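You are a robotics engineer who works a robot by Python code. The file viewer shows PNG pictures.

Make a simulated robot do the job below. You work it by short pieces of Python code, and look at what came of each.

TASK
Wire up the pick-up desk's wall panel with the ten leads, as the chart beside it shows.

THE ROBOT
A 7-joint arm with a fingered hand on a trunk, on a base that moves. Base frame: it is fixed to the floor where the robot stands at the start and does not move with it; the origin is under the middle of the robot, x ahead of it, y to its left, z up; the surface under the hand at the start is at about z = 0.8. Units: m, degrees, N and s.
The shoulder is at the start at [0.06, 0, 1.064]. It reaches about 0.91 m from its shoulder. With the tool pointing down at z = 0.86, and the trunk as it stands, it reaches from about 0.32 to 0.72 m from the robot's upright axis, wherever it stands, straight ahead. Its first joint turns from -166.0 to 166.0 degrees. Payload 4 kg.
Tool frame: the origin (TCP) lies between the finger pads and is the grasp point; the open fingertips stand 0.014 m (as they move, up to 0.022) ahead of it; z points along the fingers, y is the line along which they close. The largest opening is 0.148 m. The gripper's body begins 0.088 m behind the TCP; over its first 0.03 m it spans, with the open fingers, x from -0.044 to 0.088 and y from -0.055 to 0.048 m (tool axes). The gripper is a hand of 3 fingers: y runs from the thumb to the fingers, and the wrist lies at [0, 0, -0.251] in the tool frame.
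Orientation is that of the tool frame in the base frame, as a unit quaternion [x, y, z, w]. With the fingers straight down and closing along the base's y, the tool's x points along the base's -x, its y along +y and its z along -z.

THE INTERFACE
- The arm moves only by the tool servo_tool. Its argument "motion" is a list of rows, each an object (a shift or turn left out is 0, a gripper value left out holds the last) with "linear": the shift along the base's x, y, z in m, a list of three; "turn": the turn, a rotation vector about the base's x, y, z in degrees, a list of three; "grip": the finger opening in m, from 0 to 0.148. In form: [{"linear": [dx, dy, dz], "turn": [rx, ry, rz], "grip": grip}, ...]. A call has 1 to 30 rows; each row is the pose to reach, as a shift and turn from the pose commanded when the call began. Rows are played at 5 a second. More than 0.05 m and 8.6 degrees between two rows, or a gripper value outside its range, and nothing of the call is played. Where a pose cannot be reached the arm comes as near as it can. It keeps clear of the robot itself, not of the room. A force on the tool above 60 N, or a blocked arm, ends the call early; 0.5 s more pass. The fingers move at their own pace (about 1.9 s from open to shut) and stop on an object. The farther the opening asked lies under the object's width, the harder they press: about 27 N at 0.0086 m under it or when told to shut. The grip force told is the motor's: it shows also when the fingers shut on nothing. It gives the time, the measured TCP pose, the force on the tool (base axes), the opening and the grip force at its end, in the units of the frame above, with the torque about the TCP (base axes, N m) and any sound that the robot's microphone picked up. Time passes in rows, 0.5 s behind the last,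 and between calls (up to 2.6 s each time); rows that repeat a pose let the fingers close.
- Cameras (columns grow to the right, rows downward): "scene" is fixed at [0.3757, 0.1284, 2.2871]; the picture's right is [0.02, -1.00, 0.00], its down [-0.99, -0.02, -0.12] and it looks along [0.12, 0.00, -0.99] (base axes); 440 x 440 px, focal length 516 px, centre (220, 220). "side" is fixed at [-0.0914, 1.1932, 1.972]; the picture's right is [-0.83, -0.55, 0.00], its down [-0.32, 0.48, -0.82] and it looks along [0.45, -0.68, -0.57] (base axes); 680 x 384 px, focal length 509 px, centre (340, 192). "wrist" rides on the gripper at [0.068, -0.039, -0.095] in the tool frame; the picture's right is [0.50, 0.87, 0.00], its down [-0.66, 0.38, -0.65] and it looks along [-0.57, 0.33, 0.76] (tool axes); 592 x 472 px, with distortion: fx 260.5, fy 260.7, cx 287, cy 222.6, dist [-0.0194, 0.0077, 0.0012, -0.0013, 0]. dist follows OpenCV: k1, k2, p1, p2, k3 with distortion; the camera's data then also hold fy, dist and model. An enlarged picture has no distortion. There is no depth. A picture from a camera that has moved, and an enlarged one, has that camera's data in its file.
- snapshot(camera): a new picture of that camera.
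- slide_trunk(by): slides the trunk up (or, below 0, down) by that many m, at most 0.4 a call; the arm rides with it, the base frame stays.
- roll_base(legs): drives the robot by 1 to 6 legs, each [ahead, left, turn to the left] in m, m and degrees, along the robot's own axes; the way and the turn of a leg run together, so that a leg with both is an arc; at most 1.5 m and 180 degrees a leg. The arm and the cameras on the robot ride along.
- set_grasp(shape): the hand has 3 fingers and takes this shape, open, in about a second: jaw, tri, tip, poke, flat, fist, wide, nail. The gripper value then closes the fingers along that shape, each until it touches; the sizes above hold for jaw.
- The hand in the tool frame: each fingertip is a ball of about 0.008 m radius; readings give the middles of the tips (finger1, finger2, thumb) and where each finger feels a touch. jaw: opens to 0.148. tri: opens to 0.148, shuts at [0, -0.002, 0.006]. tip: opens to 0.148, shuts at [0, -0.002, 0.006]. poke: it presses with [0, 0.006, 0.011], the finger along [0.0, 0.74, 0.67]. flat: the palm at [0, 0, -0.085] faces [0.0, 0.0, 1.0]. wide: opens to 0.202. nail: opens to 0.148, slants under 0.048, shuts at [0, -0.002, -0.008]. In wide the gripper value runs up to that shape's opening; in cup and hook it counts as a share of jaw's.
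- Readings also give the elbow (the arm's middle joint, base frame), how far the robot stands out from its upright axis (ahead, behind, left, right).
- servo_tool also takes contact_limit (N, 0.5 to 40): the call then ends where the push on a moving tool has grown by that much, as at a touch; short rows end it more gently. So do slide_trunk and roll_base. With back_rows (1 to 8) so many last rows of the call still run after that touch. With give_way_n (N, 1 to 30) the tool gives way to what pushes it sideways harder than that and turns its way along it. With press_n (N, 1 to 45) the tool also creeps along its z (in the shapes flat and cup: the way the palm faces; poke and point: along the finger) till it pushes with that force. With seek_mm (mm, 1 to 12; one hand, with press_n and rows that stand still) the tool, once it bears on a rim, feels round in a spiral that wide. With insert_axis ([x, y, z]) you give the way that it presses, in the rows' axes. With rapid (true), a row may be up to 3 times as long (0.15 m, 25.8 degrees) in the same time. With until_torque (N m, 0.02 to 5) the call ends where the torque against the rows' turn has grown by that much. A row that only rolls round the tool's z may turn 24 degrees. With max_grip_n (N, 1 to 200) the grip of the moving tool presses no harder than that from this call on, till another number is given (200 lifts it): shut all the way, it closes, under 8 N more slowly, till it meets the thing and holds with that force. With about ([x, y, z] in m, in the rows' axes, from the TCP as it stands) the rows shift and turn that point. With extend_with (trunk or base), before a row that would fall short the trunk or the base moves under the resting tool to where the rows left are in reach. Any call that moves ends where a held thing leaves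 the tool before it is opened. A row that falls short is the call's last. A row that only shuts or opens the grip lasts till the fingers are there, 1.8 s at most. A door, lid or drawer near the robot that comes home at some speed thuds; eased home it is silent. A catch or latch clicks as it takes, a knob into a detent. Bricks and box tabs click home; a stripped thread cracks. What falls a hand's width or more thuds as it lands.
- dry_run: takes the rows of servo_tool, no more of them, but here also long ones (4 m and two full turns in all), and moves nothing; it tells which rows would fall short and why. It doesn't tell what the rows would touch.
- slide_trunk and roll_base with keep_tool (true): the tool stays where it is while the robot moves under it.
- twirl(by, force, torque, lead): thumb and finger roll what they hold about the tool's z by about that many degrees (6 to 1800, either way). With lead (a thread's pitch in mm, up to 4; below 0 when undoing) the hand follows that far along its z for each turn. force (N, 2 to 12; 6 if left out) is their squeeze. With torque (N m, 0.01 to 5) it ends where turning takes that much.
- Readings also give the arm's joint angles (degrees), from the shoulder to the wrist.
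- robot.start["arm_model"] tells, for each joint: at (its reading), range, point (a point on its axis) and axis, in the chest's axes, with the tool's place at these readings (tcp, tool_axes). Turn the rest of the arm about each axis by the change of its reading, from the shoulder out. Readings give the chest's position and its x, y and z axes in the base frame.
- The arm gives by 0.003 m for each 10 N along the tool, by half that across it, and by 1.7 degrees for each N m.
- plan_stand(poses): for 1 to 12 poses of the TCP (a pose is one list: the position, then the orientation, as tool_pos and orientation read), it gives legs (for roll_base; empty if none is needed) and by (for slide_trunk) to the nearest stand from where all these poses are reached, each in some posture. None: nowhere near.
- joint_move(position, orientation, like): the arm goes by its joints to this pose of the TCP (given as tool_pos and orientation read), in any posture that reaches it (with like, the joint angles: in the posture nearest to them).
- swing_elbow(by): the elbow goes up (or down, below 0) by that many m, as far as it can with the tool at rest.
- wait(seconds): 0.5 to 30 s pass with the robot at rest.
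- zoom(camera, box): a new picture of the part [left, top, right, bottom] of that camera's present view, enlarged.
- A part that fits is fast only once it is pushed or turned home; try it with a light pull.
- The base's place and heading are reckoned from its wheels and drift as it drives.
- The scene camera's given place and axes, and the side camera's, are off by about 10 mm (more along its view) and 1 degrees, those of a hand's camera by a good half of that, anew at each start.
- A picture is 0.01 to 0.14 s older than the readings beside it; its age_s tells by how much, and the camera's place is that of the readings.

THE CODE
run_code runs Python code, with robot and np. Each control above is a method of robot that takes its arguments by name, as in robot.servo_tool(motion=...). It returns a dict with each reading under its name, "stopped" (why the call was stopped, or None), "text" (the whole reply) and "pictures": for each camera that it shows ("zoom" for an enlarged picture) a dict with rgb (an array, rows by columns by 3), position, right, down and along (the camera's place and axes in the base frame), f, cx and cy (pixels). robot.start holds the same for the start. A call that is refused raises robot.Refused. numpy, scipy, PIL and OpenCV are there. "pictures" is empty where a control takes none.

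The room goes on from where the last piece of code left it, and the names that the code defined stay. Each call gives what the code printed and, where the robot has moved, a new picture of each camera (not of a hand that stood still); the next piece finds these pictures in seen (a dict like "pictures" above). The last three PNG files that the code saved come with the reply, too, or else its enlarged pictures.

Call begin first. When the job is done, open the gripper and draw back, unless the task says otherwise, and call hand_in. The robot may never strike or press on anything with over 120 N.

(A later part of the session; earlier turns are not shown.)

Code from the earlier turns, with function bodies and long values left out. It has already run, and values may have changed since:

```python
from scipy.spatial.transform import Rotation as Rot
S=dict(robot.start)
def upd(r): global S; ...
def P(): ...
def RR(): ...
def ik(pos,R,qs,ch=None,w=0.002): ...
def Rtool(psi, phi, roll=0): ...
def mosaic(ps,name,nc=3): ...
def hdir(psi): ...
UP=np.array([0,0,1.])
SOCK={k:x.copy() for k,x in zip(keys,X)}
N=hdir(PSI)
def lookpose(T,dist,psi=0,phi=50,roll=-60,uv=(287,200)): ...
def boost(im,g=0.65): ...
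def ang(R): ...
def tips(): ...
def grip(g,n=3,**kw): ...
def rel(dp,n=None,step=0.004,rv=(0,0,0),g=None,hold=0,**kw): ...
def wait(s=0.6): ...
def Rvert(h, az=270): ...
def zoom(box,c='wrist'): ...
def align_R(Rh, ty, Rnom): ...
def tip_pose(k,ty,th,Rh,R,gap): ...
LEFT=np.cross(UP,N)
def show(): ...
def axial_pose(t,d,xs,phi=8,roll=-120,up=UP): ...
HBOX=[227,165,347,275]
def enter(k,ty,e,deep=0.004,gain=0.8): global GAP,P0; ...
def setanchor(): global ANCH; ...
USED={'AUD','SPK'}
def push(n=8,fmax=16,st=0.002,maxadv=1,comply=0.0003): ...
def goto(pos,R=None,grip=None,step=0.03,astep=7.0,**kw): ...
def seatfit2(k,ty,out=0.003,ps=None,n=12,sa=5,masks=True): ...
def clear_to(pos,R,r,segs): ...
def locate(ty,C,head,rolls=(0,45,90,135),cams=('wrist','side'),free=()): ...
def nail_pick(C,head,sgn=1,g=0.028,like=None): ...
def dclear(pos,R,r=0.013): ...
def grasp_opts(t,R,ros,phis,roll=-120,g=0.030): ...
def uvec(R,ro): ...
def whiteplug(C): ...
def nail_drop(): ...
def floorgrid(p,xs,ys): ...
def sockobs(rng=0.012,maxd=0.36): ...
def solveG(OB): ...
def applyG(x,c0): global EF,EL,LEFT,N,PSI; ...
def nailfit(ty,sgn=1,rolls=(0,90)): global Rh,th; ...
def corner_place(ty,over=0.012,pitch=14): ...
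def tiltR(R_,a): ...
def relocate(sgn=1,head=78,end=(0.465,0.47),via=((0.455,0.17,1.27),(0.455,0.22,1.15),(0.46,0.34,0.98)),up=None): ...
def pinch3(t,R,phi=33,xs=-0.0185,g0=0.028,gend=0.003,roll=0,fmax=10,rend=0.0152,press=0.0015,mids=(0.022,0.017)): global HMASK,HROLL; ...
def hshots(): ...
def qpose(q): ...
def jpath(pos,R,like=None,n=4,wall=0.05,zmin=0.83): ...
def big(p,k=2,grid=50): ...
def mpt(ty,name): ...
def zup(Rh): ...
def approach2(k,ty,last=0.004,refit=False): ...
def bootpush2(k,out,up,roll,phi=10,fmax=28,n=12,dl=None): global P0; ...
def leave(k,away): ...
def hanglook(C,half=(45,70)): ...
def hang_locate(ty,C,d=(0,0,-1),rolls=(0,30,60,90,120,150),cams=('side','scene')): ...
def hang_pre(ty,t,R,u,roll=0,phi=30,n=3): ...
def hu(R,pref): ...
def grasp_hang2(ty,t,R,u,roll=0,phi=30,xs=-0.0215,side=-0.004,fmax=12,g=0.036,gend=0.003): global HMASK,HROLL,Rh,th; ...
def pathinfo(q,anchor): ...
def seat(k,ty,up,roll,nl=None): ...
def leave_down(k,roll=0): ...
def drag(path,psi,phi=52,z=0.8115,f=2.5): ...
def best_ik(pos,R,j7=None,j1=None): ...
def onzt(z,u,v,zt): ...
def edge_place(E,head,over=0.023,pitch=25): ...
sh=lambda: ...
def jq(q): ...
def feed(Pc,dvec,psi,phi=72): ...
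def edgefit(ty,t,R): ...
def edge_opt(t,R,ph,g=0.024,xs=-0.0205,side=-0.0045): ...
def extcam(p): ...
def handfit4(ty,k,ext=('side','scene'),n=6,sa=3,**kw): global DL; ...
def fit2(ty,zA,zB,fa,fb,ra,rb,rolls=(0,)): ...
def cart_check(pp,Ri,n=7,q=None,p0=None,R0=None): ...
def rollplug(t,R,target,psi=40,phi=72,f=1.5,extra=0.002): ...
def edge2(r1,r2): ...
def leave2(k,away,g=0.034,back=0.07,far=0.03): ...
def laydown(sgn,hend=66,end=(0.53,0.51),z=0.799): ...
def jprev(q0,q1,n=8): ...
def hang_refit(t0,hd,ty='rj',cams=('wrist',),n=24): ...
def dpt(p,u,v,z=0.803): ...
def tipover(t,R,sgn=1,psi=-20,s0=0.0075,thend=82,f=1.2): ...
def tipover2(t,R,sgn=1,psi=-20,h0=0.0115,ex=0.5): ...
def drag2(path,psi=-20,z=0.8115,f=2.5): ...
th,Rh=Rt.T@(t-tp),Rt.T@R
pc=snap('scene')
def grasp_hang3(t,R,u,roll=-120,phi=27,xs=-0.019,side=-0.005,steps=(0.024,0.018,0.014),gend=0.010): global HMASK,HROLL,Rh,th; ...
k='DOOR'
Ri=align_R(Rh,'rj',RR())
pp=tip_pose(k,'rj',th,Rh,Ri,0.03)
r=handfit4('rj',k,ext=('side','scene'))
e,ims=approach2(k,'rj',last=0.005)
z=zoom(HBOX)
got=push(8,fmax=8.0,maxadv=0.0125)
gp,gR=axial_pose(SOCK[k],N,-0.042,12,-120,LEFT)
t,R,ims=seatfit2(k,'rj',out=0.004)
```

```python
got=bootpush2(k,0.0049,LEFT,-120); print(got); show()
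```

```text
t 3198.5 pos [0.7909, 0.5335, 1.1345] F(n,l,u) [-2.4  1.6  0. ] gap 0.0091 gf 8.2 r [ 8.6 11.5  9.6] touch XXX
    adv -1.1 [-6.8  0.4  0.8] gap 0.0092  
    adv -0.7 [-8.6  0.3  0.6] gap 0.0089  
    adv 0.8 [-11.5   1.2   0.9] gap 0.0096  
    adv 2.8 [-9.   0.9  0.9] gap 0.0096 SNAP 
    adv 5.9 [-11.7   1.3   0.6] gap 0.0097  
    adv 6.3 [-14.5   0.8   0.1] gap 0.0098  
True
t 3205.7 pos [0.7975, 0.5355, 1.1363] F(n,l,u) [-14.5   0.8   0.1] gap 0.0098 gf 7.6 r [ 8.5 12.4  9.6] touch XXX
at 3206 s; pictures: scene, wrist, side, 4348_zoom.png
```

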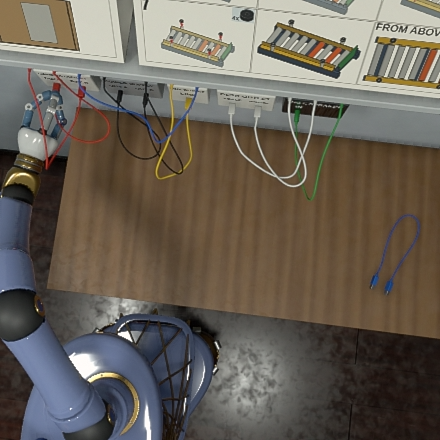

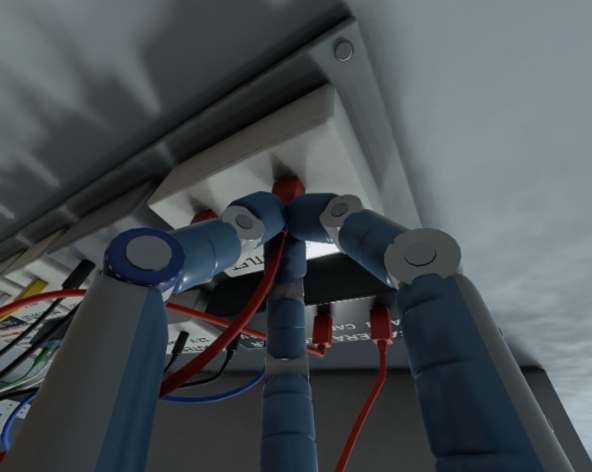

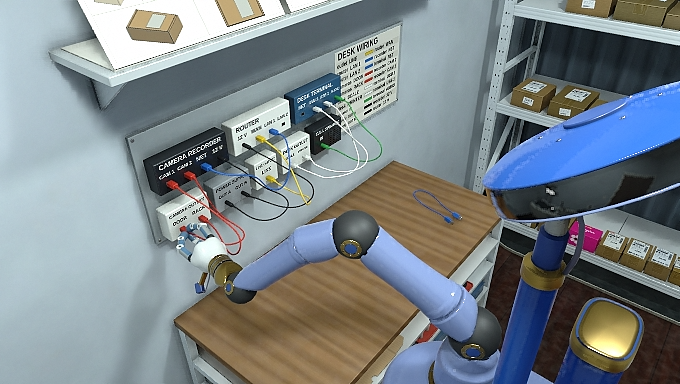

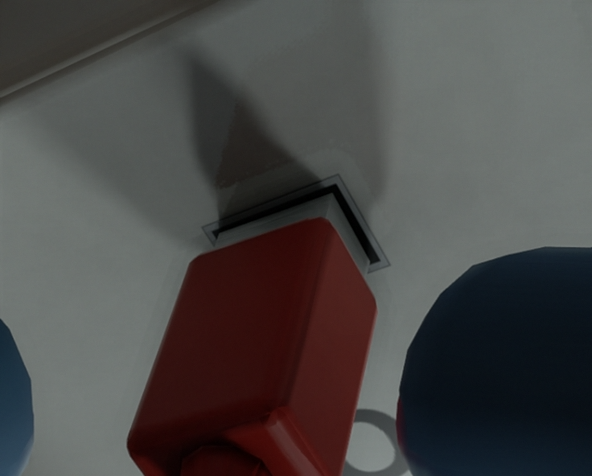

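```python
leave2('DOOR',LEFT,g=0.032,far=0.05)
rel(-N*0.13+LEFT*0.01,step=0.015,contact_limit=4); wait(1); show(); print(S['joint angles'])
z1=zoom([140,150,270,270],'side'); zb=zoom([345,200,440,305],'scene'); mosaic([z1,zb],'a.png',2)
```

```text
t 3209.2 pos [0.7966, 0.5369, 1.1334] F(n,l,u) [-0.1 -0.2  0.2] gap 0.0334 gf 0.0 r [24.1 24.3 24.2] touch ---
t 3217.7 pos [0.7134, 0.6385, 1.1344] F(n,l,u) [-0.2 -0.2 -0.2] gap 0.0334 gf 0.0 r [24.1 24.3 24.2] touch ---
clear
t 3224.3 pos [0.5858, 0.6644, 1.1357] F(n,l,u) [ 0.2 -0.  -0.2] gap 0.0334 gf 0.0 r [24.1 24.3 24.2] touch ---
[-44.0, 30.1, 11.0, 116.7, 66.1, -80.7, -62.7]
at 3224 s; pictures: scene, wrist, side, a.png
```

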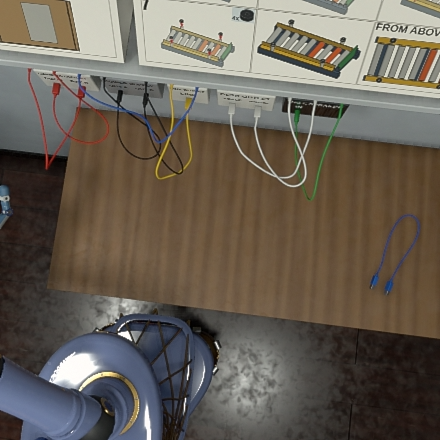

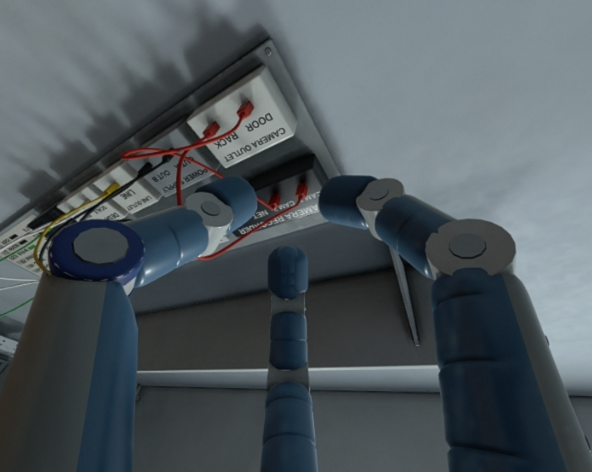

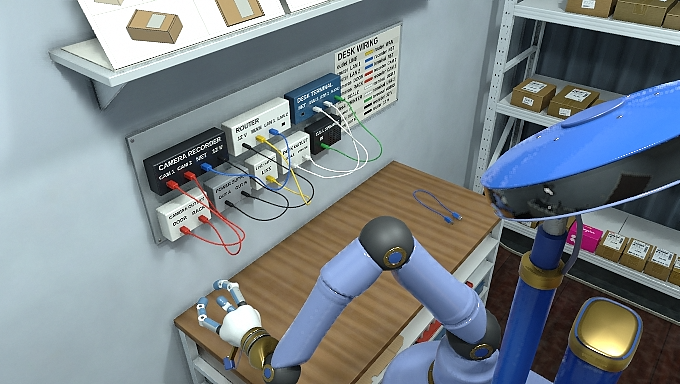

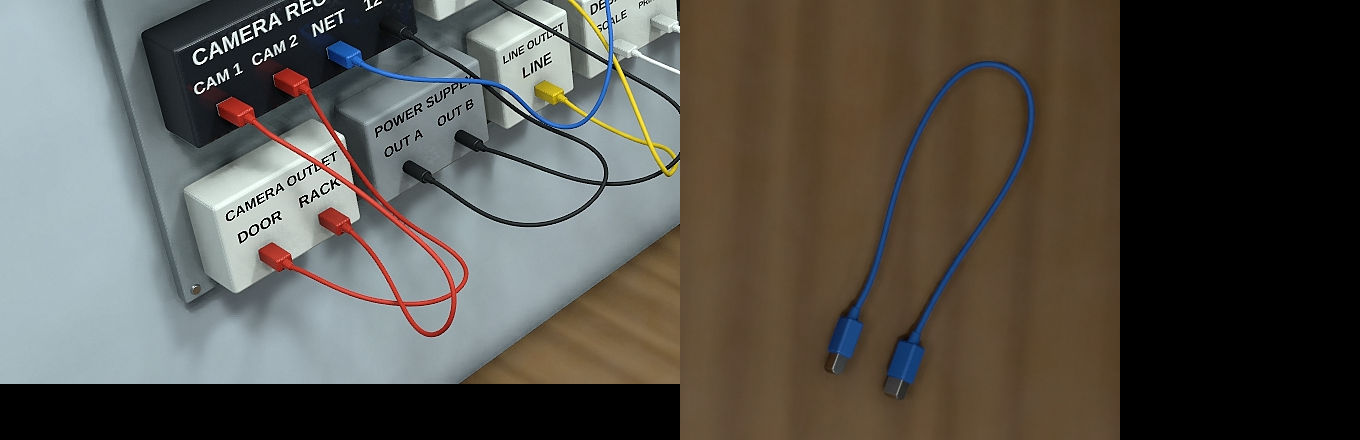

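```python
for k_,v in SOCK.items(): print(k_,v.round(3),round(float(v@LEFT),3),round(float(v@N),3),k_ in USED)
print([dpt(pc,*uv,0.8).round(3) for uv in ((48,289),(220,310),(439,337))])
Rv=Rvert(0+90,270); print(best_ik(np.array([0.45,0.45,1.0]),Rv))
```

```text
DOOR [0.833 0.527 1.134] 0.635 0.754 True
RACK [0.824 0.467 1.134] 0.574 0.753 True
OUTA [0.812 0.378 1.134] 0.484 0.754 True
OUTB [0.804 0.318 1.134] 0.424 0.754 True
LINE [0.791 0.219 1.134] 0.324 0.754 True
SCALE [0.777 0.12  1.134] 0.224 0.753 True
PRINTER [0.769 0.06  1.134] 0.164 0.754 True
SPK [ 0.757 -0.029  1.134] 0.074 0.754 True
CAM1 [0.833 0.531 1.28 ] 0.639 0.753 True
CAM2 [0.826 0.48  1.28 ] 0.587 0.753 True
RNET [0.819 0.428 1.28 ] 0.535 0.753 True
R12 [0.812 0.377 1.279] 0.483 0.753 True
RT12 [0.8   0.291 1.279] 0.397 0.754 True
WAN [0.793 0.24  1.279] 0.345 0.754 True
LAN1 [0.786 0.188 1.279] 0.293 0.754 True
LAN2 [0.779 0.136 1.279] 0.241 0.754 False
TNET [0.768 0.053 1.279] 0.157 0.754 False
USB1 [0.761 0.001 1.279] 0.104 0.754 True
USB2 [ 0.754 -0.05   1.279] 0.052 0.753 True
AUD [ 0.747 -0.102  1.279] 0.0 0.754 True
[array([0.359, 0.653, 0.8  ]), array([0.293, 0.162, 0.8  ]), array([ 0.21 , -0.448,  0.8  ])]
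(array([ -6.1557,  12.9224,   1.2708, 117.1707,  -0.3573,  49.9065,  91.3077]), np.float64(2.739715046995085e-06), np.float64(0.0005675590642034081))
at 3224 s; pictures: none, as the robot has not moved
```

```python
Rs_=Rtool(-8,52,-60); pm=np.array([0.47,0.42,1.0])
q,e_,a_=best_ik(pm,Rs_); jprev(np.array(S['joint angles']),q,5)
jpath(pm,Rs_,like=q,n=4)
r=upd(robot.roll_base(legs=[[-0.012,-0.40,0]])); print(r['stopped'],S['robot x, y, heading'],S['chest position']); wait(0.5); show()
```

```text
[-44.  30.  11. 117.  66. -81. -63.] tcp [0.586 0.665 1.137] cam [0.507 0.731 1.069] w [0.347 0.741 1.137]
[-35.  23.   8. 124.  61. -62. -27.] tcp [0.608 0.593 1.109] cam [0.531 0.687 1.094] w [0.371 0.659 1.158]
[-25.  15.   5. 131.  56. -44.   8.] tcp [0.594 0.52  1.073] cam [0.535 0.615 1.124] w [0.373 0.577 1.176]
[-16.   8.   3. 139.  52. -25.  44.] tcp [0.546 0.459 1.035] cam [0.52  0.519 1.139] w [0.353 0.503 1.19 ]
[ -6.   1.  -0. 146.  47.  -6.  79.] tcp [0.47 0.42 1.  ] cam [0.473 0.419 1.123] w [0.317 0.442 1.198]
jpath [-1.5, 0.3, 4.5, 145.8, 51.3, -6.0, 75.1] 0.205 0.968
None [-0.0459, 0.0526, -6.4] [-0.0454, 0.0523, 1.1111]
t 3232.7 pos [0.4147, 0.0225, 1.0003] F(n,l,u) [ 0.2 -0.1 -0.2] gap 0.0337 gf 0.1 r [23.3 24.3 24.2] touch ---
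at 3233 s; pictures: scene, wrist, side
```

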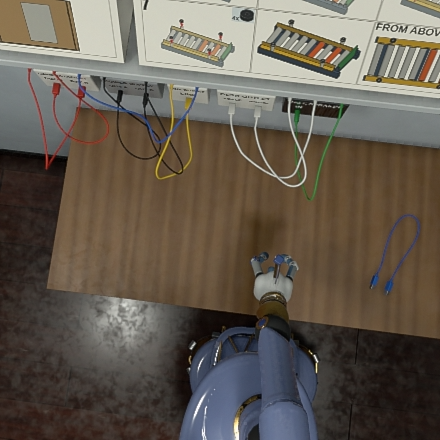

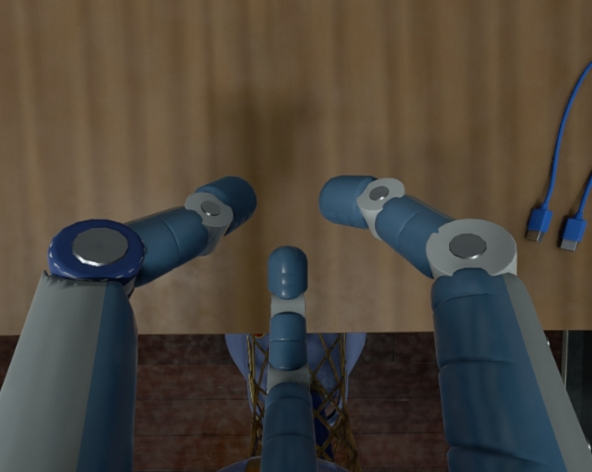

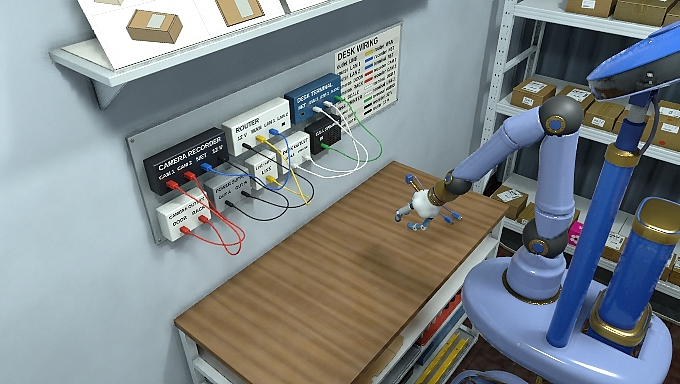

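```python
T=(SOCK['LAN2']+SOCK['TNET'])/2; LP=[]
q=np.array(S['joint angles'])
for psi in (-32,17):
    p_,R_=lookpose(T,0.29,psi,5); p_=p_+UP*0.07; qn,e_,a_=best_ik(p_,R_); print(p_.round(3),qn.round(0),e_); jprev(q,qn,5); q=qn; LP.append((p_,R_,qn))
```

```text
[0.65  0.172 1.455] [-36.  26.   4.  56.  97. -65.  19.] 6.005281109380518e-06
[ -1.   0.   4. 146.  50.  -6.  76.] tcp [0.416 0.022 1.001] cam [0.419 0.021 1.124] w [0.263 0.044 1.199]
[-10.   7.   4. 123.  62. -21.  62.] tcp [0.573 0.042 1.14 ] cam [0.53  0.063 1.254] w [0.358 0.092 1.26 ]
[-18.  13.   4. 101.  74. -36.  47.] tcp [0.654 0.081 1.282] cam [0.584 0.117 1.377] w [0.421 0.16  1.331]
[-27.  20.   4.  79.  86. -51.  33.] tcp [0.673 0.125 1.392] cam [0.594 0.171 1.475] w [0.448 0.235 1.405]
[-36.  26.   4.  56.  97. -65.  19.] tcp [0.65  0.172 1.455] cam [0.576 0.219 1.541] w [0.438 0.305 1.477]
[0.634 0.053 1.455] [ 4.  5.  0. 86. 80. 27. 38.] 3.3736916733930984e-06
[-36.  26.   4.  56.  97. -65.  19.] tcp [0.65  0.172 1.455] cam [0.576 0.219 1.541] w [0.438 0.305 1.477]
[-26.  21.   3.  64.  93. -42.  24.] tcp [0.689 0.13  1.487] cam [0.598 0.163 1.563] w [0.454 0.217 1.481]
[-16.  15.   2.  71.  89. -19.  29.] tcp [0.699 0.097 1.497] cam [0.6   0.111 1.57 ] w [0.451 0.131 1.482]
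[-6. 10.  1. 79. 85.  4. 34.] tcp [0.681 0.072 1.485] cam [0.584 0.066 1.562] w [0.431 0.051 1.481]
[ 4.  5.  0. 86. 80. 27. 38.] tcp [0.634 0.053 1.455] cam [0.55  0.027 1.541] w [ 0.395 -0.021  1.477]
at 3233 s; pictures: none, as the robot has not moved
```

```python
pw=np.array([0.47,0.08,1.36]); Rw=Rtool(-25,10,-60); qw,e_,a_=ik(pw,Rw,[-20,-10,4,110,90,-50,30]); jprev(np.array(S['joint angles']),qw,5)
jpath(pw,Rw,like=qw,n=3); grip(0.148,2,max_grip_n=200)
OB=[]
for psi in (-32,17):
    p_,R_=lookpose(T,0.30,psi,5); p_=p_+UP*0.03; qn,e_,a_=ik(p_,R_,S['joint angles'] if psi<0 else LP[1][2]); print(p_.round(3),qn.round(0))
    jpath(p_,R_,like=qn,n=3,wall=0.04); OB+=sockobs(0.014,0.42)
x,c0=solveG(OB)
```

```text
[ -1.   0.   4. 146.  50.  -6.  76.] tcp [0.416 0.022 1.001] cam [0.419 0.021 1.124] w [0.263 0.044 1.199]
[ -7.  -4.   6. 139.  61. -17.  67.] tcp [0.48  0.034 1.099] cam [0.45  0.047 1.217] w [0.28  0.078 1.244]
[-13.  -8.   7. 132.  72. -29.  58.] tcp [0.507 0.051 1.2  ] cam [0.453 0.074 1.308] w [0.284 0.116 1.294]
[-19. -11.   8. 126.  83. -40.  49.] tcp [0.501 0.067 1.29 ] cam [0.433 0.097 1.388] w [0.272 0.152 1.348]
[-25. -15.  10. 119.  95. -51.  40.] tcp [0.47 0.08 1.36] cam [0.397 0.114 1.454] w [0.246 0.184 1.404]
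jpath [-24.3, -15.3, 10.3, 118.7, 94.7, -51.0, 39.5] 0.234 0.969
[0.644 0.176 1.421] [-33.  24.   9.  65.  92. -67.  27.]
jpath [-32.2, 24.7, 9.9, 64.7, 91.7, -67.1, 27.1] 0.113 1.308
[('LAN2', np.float64(-3.3), np.float64(0.2)), ('TNET', np.float64(-3.4), np.float64(-0.4))]
[0.627 0.05  1.421] [ 4.  3.  0. 93. 92. 27. 25.]
jpath [4.7, 3.3, 1.0, 93.4, 91.9, 26.9, 25.0] 0.064 1.364
[('LAN2', np.float64(-3.1), np.float64(0.7)), ('TNET', np.float64(-3.0), np.float64(0.4))]
G [-0.1995 -3.0826  0.5775] -0.2464185564796525 rms 0.15318404081858708 [0.3 0.3 0.2 0.3]
at 3246 s; pictures: scene, wrist, side, 4391_zoom.png, 4397_zoom.png, 4398_zoom.png
```

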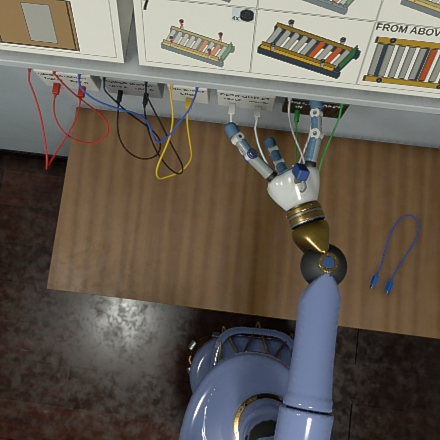

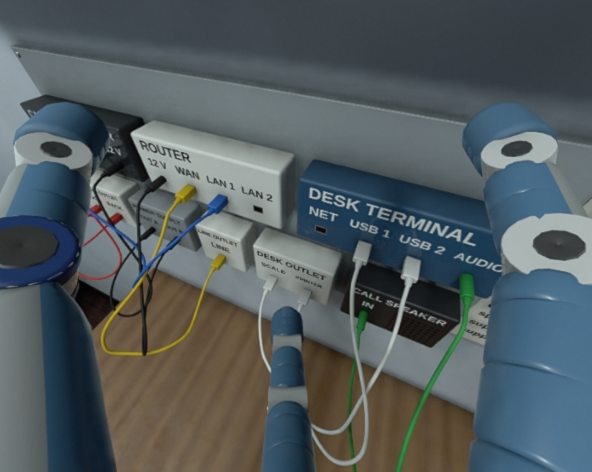

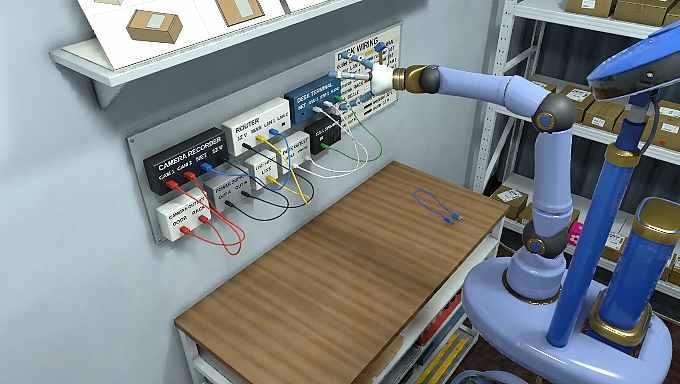

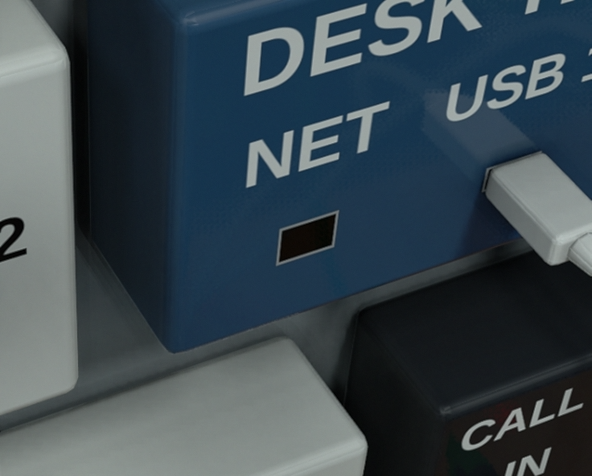

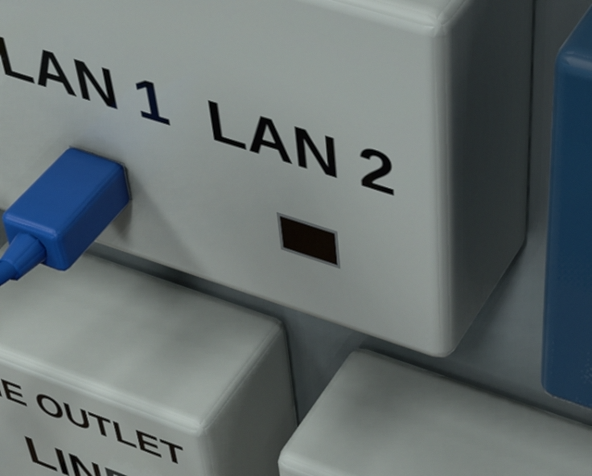

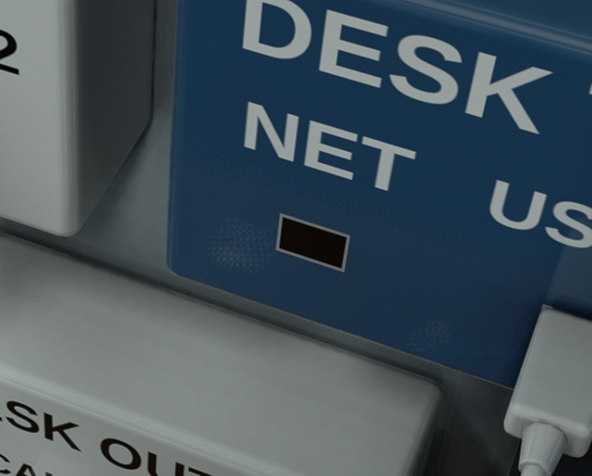

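```python
Gr=Rot.from_rotvec([0,0,x[3]]); dT=Gr.apply(T-c0)+c0+x[:3]-T; dT[2]=0.0002; print(dT*1000); applyG(np.r_[dT,0],c0)
BLUE=True
grip(0.06,2); pw=np.array([0.46,0.0,1.36]); goto(pw,RR(),step=0.03)
C=np.array([0.372,-0.277,0.807]); Rv=Rvert(165-90,270); pv=C+UP*0.11
qv,e_,a_=best_ik(pv,Rv); jprev(np.array(S['joint angles']),qv,6)
q=qv
for pos,h in (((0.345,-0.24),120),((0.35,-0.15),85),((0.42,-0.02),68),((0.52,0.14),60)):
    q,e_,a_=ik(np.r_[pos,0.83],Rvert(h-90,270),q); print(q.round(0),round(e_,4))
```

```text
[-0.7341 -3.0086  0.2   ]
[ 11. -20.  -9. 127.  97.  43.  11.] tcp [ 0.459 -0.002  1.359] cam [ 0.375 -0.028  1.446] w [ 0.22  -0.075  1.381]
[ 17.  -9.  -7. 121.  77.  44.  22.] tcp [ 0.486 -0.034  1.262] cam [ 0.433 -0.051  1.372] w [ 0.267 -0.106  1.362]
[ 22.   2.  -4. 115.  57.  44.  32.] tcp [ 0.486 -0.083  1.163] cam [ 0.469 -0.09   1.285] w [ 0.309 -0.144  1.33 ]
[ 27.  13.  -2. 110.  38.  45.  43.] tcp [ 0.463 -0.143  1.071] cam [ 0.481 -0.141  1.193] w [ 0.341 -0.187  1.286]
[ 32.  24.   0. 104.  18.  46.  54.] tcp [ 0.422 -0.209  0.989] cam [ 0.473 -0.198  1.101] w [ 0.363 -0.233  1.232]
[38. 35.  3. 99. -2. 46. 65.] tcp [ 0.372 -0.277  0.917] cam [ 0.448 -0.257  1.012] w [ 0.372 -0.277  1.168]
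[ 27.  41.  -9. 110.  12.  30. 100.] 0.0
[  9.  37. -17. 121.  25.  26. 133.] 0.0
[-16.  40. -23. 116.  30.  30. 167.] 0.0
[-61.  88. -83.  92.  90.  83. 171.] 0.0031
at 3250 s; pictures: scene, wrist, side
```

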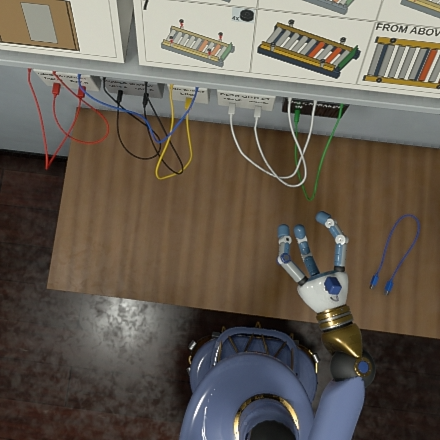

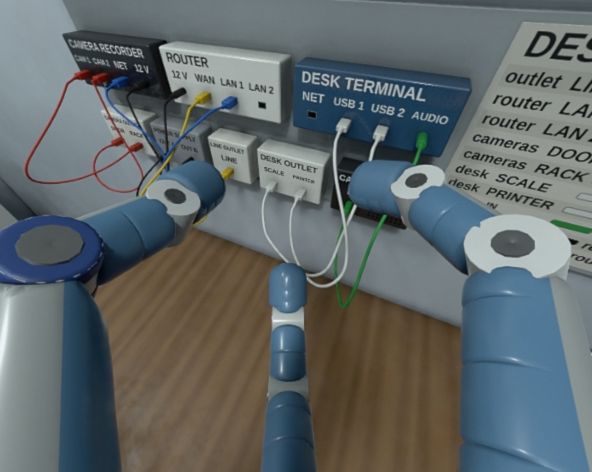

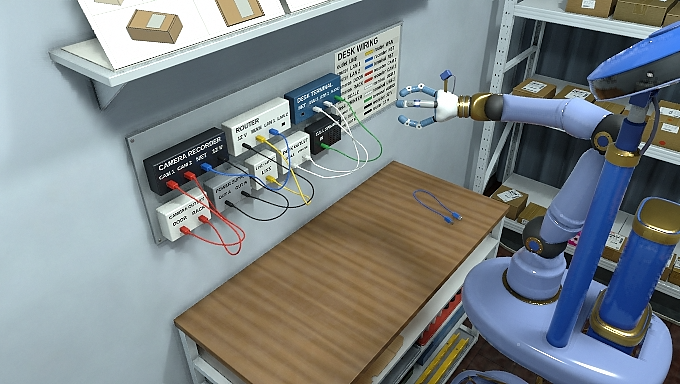

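```python
Rv=Rvert(165+90,270); qv,e_,a_=ik(pv,Rv,[38,35,3,99,-2,46,-115]); jprev(np.array(S['joint angles']),qv,6)
jpath(pv,Rv,like=qv,n=4); grip(0.148,2); wait(0.6)
ims=[];PL=[]
for C_ in (np.array([0.372,-0.278,0.807]),np.array([0.352,-0.318,0.807])):
    t,R,im,_=locate('rj',C_,165,rolls=(90,45,135),cams=('wrist','side')); ims+=im; PL.append((t,R))
mosaic(ims,'a.png',2)
d_=PL[1][0]-PL[0][0]; print(d_@PL[0][1][:,0],d_@hdir(ang(PL[0][1])[0]+90))
```

```text
[ 11. -20.  -9. 127.  97.  43.  11.] tcp [ 0.459 -0.002  1.359] cam [ 0.375 -0.028  1.446] w [ 0.22  -0.075  1.381]
[ 17.  -9.  -7. 121.  77.  44. -14.] tcp [ 0.486 -0.034  1.262] cam [ 0.412 -0.009  1.358] w [ 0.267 -0.106  1.362]
[ 22.   2.  -4. 115.  57.  44. -40.] tcp [ 0.486 -0.083  1.163] cam [ 0.411 -0.03   1.245] w [ 0.309 -0.144  1.33 ]
[ 27.  13.  -2. 110.  37.  45. -65.] tcp [ 0.463 -0.143  1.071] cam [ 0.375 -0.095  1.142] w [ 0.342 -0.187  1.286]
[ 33.  24.   1. 104.  18.  46. -90.] tcp [ 0.422 -0.209  0.989] cam [ 0.328 -0.19   1.066] w [ 0.363 -0.233  1.232]
[  38.   35.    3.   99.   -2.   46. -115.] tcp [ 0.372 -0.277  0.917] cam [ 0.296 -0.297  1.012] w [ 0.372 -0.277  1.168]
jpath [38.2, 35.2, 3.3, 98.4, -2.2, 46.7, -115.3] 0.231 0.902
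located [ 0.3579 -0.271   0.8081] [156.9  -0.2  77.2] [(0.74, 77), (0.74, 77), (0.73, 77), (0.73, 77), (0.66, 77)] {}
located [ 0.3411 -0.31    0.8088] [156.9  -0.6  58.8] [(0.69, 58), (0.6, 60), (0.46, 66), (0.43, 54), (0.42, 11)] {}
0.00022650093603832883 0.04241785185847722
at 3257 s; pictures: scene, wrist, side, a.png
```

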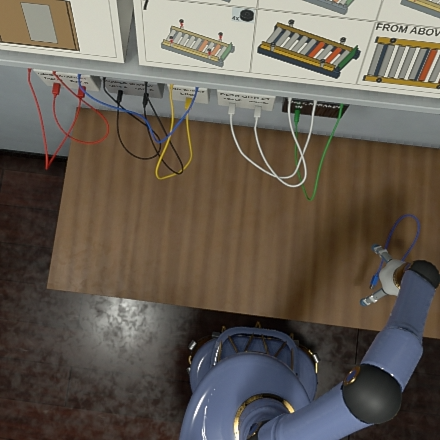

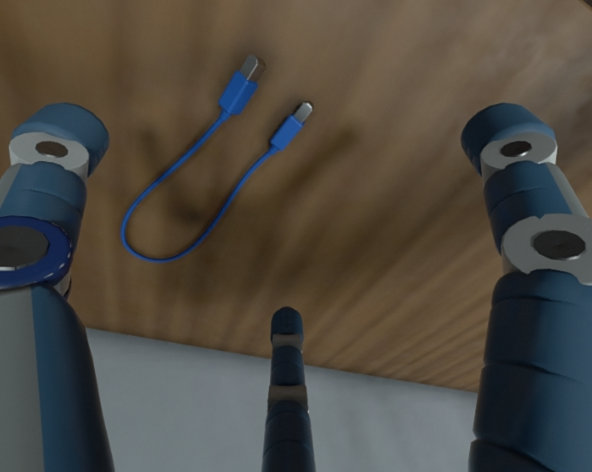

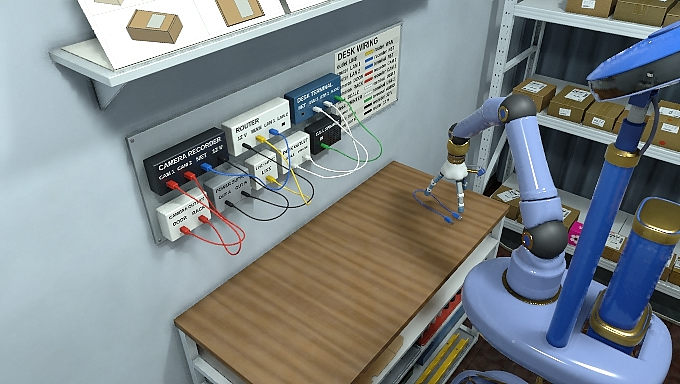

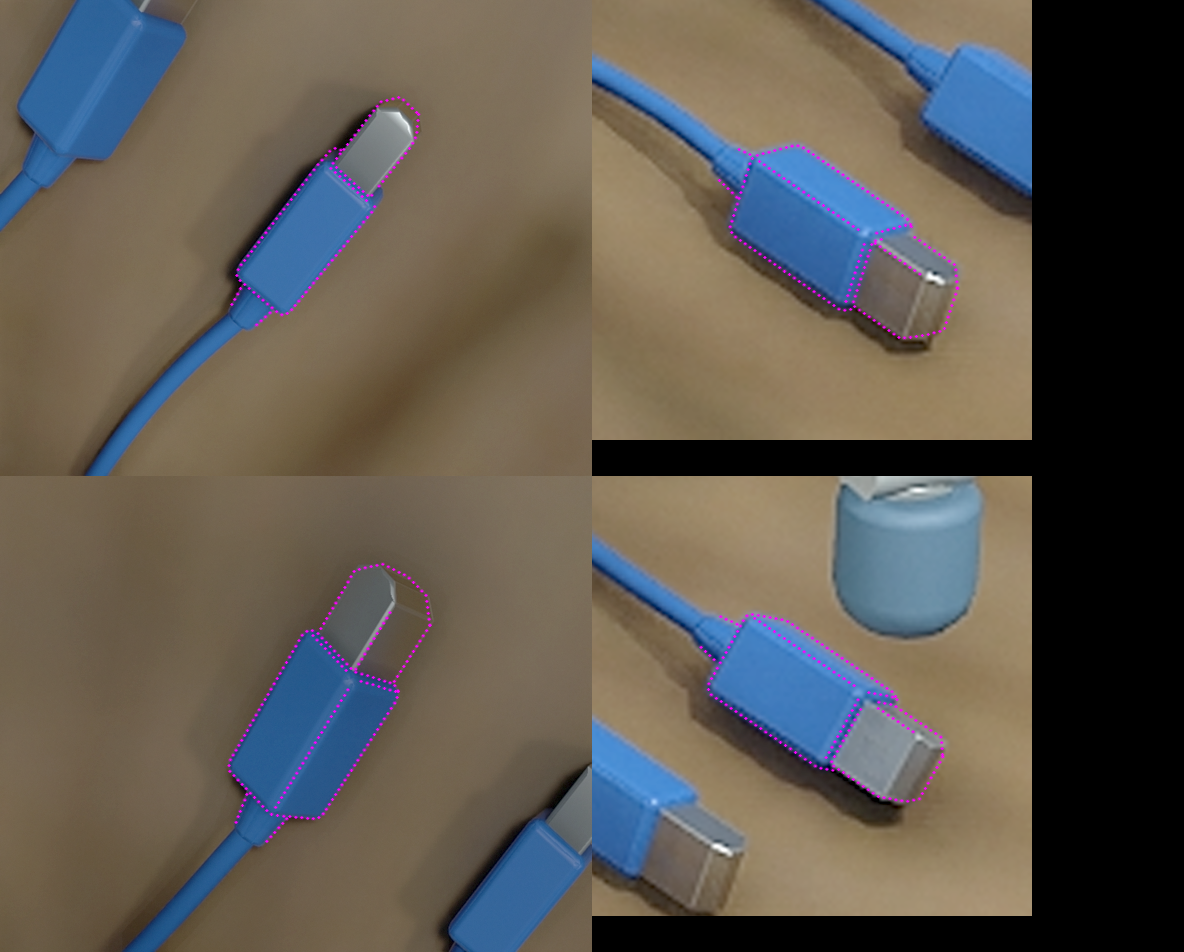

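```python
(t0,R0),(t1,R1)=PL; l=hdir(157+90); Rv=Rvert(157+90,270)
b0=t0-R0[:,0]*0.018+l*0.0195; b0[2]=0.8125; off=Rv.apply([0,-0.082,0.006])
goto(b0-off+UP*0.04,Rv,step=0.015); goto(b0-off+UP*0.018,Rv,step=0.008); wait(0.5)
c=b0-(P()+RR().apply(tips()[2])); print(c*1000); rel(np.r_[c[:2],0],hold=1); wait(0.5)
rel(UP*c[2],step=0.003,contact_limit=2); show()
rel(l*0.028,step=0.003,contact_limit=2); show(); rel(-l*0.004+UP*0.03,step=0.006)
goto(np.r_[(t0-R0[:,0]*0.013)[:2],0.91],Rv); wait(0.6)
t,R,im,_=locate('rj',t0-R0[:,0]*0.013,157,rolls=(77,90),cams=('wrist','side')); mosaic(im,'a.png',2)
```

```text
[ -1.8646  -2.5167 -18.7596]
t 3262.9 pos [0.3983, -0.2221, 0.8199] F(n,l,u) [-0.8 -0.5 -1.7] gap 0.1478 gf 0.2 r [81.5 82.6 81.6] touch ---
t 3265.4 pos [0.3882, -0.2475, 0.8181] F(n,l,u) [-0.1 -0.4  0.7] gap 0.1478 gf 0.0 r [81.5 82.6 81.6] touch ---
located [ 0.3578 -0.2727  0.808 ] [156.8  -0.1  77. ] [(0.72, 77), (0.71, 74), (0.71, 74), (0.63, 82), (0.62, 82)] {}
at 3269 s; pictures: scene, wrist, side, a.png
```

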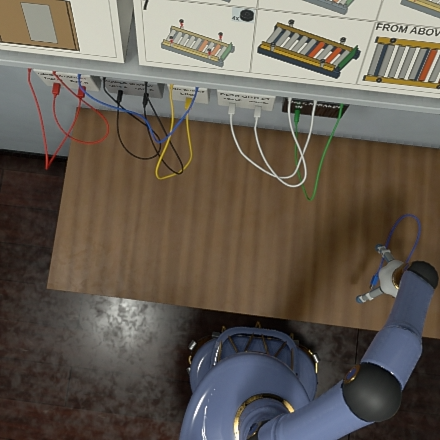

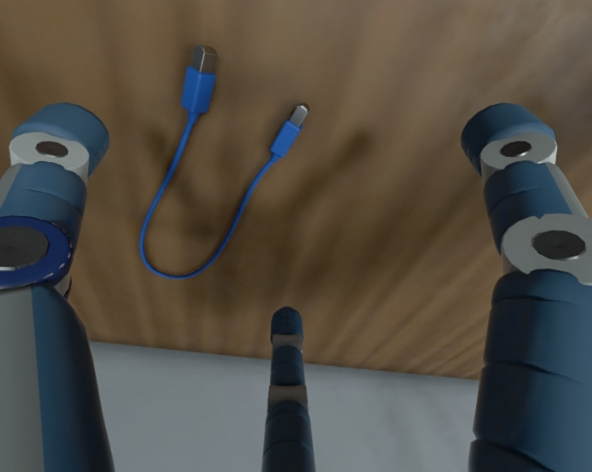

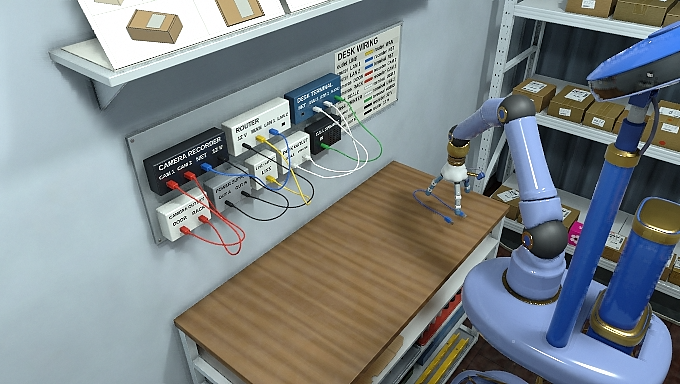

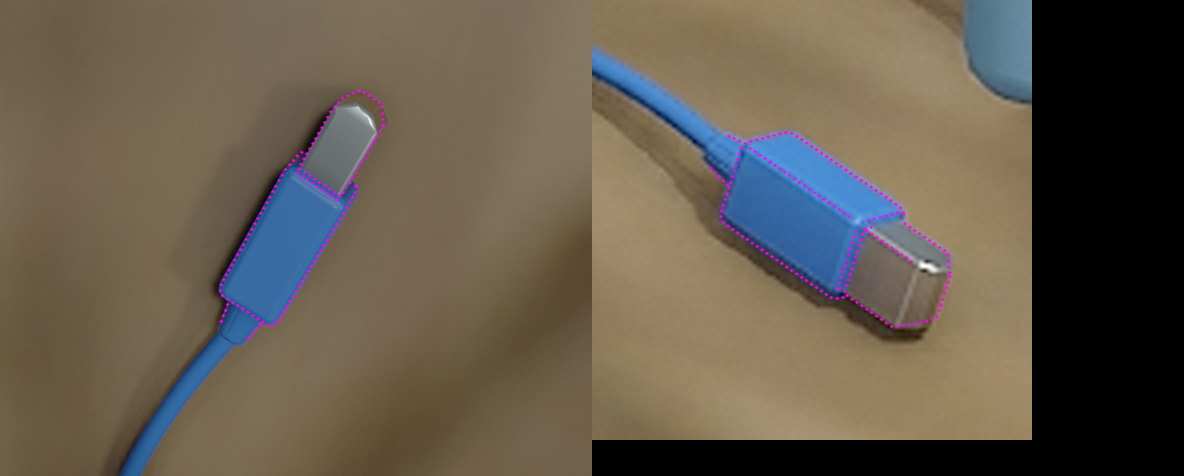

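```python
ims=nail_pick(t-R[:,0]*0.0125,ang(R)[0],1,g=0.024); mosaic(ims,'a.png',2); print(S['joint angles'])
```

```text
t 3275.7 pos [0.3706, -0.2775, 0.8003] F(n,l,u) [0.3 0.7 0.4] gap 0.0234 gf 0.0 r [19.4 19.7 21.1] touch --X
t 3277.7 pos [0.3686, -0.277, 0.7995] F(n,l,u) [0.  0.  2.2] gap 0.0169 gf 5.7 r [14.2 16.2 15.3] touch XXX
t 3279.3 pos [0.3709, -0.2759, 0.8218] F(n,l,u) [ 0.4 -0.   0.1] gap 0.0162 gf 3.7 r [14.7 16.2 16. ] touch XXX
[37.8, 45.8, 2.8, 99.9, -3.4, 34.2, -106.3]
at 3279 s; pictures: scene, wrist, side, a.png
```

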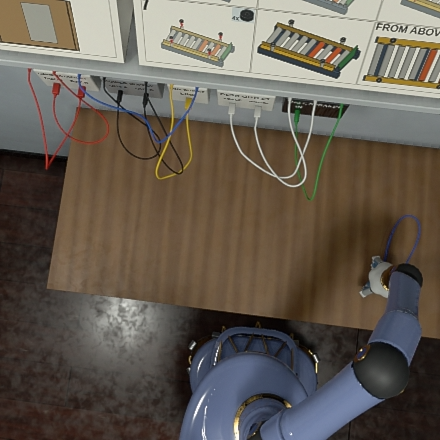

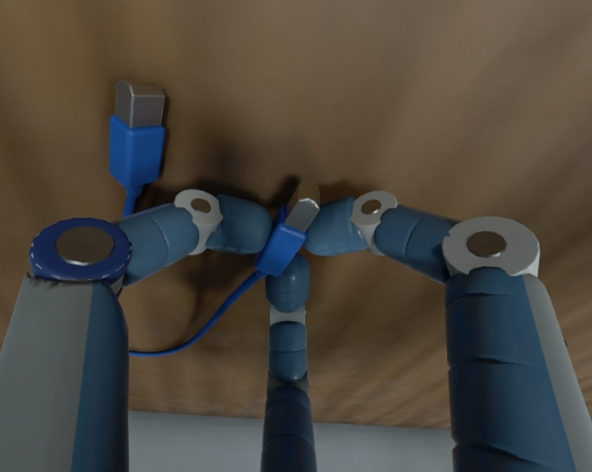

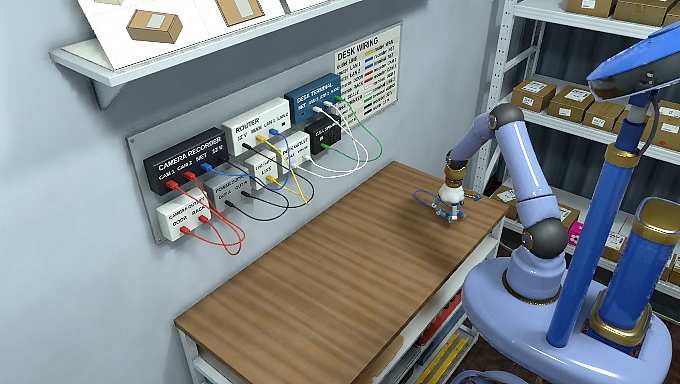

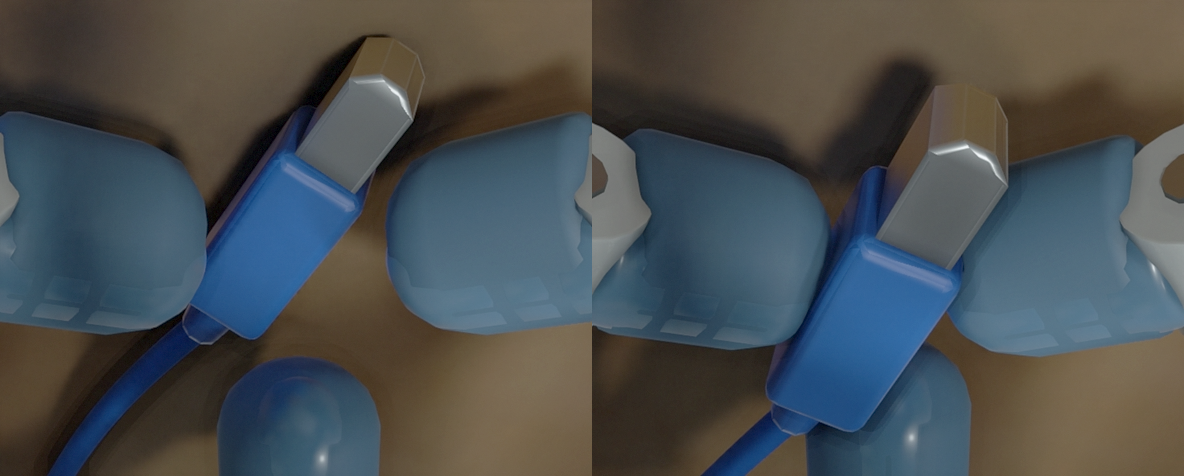

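```python
for pos,h in (((0.355,-0.235),135),((0.36,-0.16),100),((0.40,-0.05),80),((0.46,0.05),66),((0.52,0.13),58)):
    goto(np.r_[pos,0.83],Rvert(h+90,270),step=0.008,astep=4); show()
    if S['stopped']: break
wait(1)
```

```text
t 3281.0 pos [0.353, -0.2348, 0.8286] F(n,l,u) [ 0.  -0.2 -1.4] gap 0.0162 gf 4.1 r [14.3 16.2 16. ] touch XXX
t 3283.3 pos [0.3612, -0.1618, 0.8314] F(n,l,u) [-0.1  0.4 -0.7] gap 0.0162 gf 3.8 r [14.3 16.2 16. ] touch XXX
t 3286.6 pos [0.3999, -0.0491, 0.8298] F(n,l,u) [-0.4 -0.5 -0.6] gap 0.0167 gf 3.6 r [14.3 16.2 16. ] touch XXX
t 3290.0 pos [0.4586, 0.0507, 0.8306] F(n,l,u) [-0.   0.8  0.1] gap 0.0165 gf 3.4 r [14.3 16.3 15.4] touch XXX
t 3292.9 pos [0.5208, 0.1309, 0.8299] F(n,l,u) [-0.3 -0.1 -0.2] gap 0.0165 gf 3.1 r [16.  16.3 15.4] touch XXX
at 3294 s; pictures: scene, wrist, side
```

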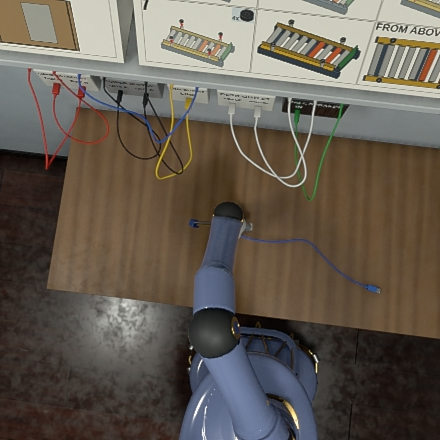

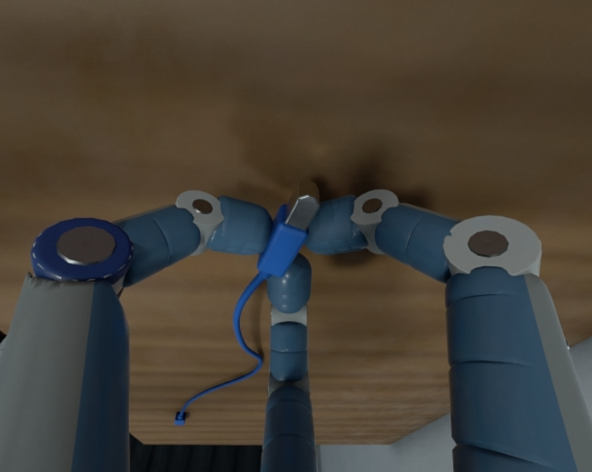

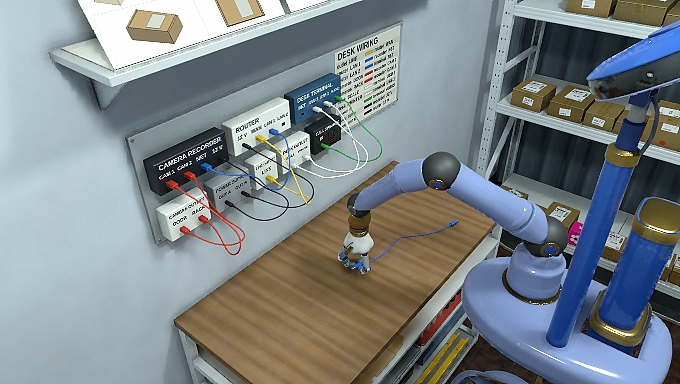

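```python
p_=P(); goto(np.r_[p_[:2],0.799],None,step=0.002,contact_limit=1.5); wait(8); show()
for g in (0.021,0.026,0.034): grip(g,3,max_grip_n=200)
rel(UP*0.012,step=0.004); rel(UP*0.075,step=0.02); upd(robot.set_grasp(shape='jaw')); wait(1)
t,R,im,_=locate('rj',p_,58,cams=('wrist','side')); mosaic(im,'a.png',2)
```

```text
STOPPED stopped in row 16: the force on the tool changed by as much 
t 3305.9 pos [0.5212, 0.1302, 0.7988] F(n,l,u) [ 0.3 -0.2  1. ] gap 0.0169 gf 3.4 r [15.  15.4 15.4] touch XXX
located [0.5245 0.1454 0.808 ] [66.   0.2 77.7] [(0.72, 77), (0.71, 77), (0.71, 77), (0.43, 130), (0.37, -8)] {}
at 3314 s; pictures: scene, wrist, side, a.png
```

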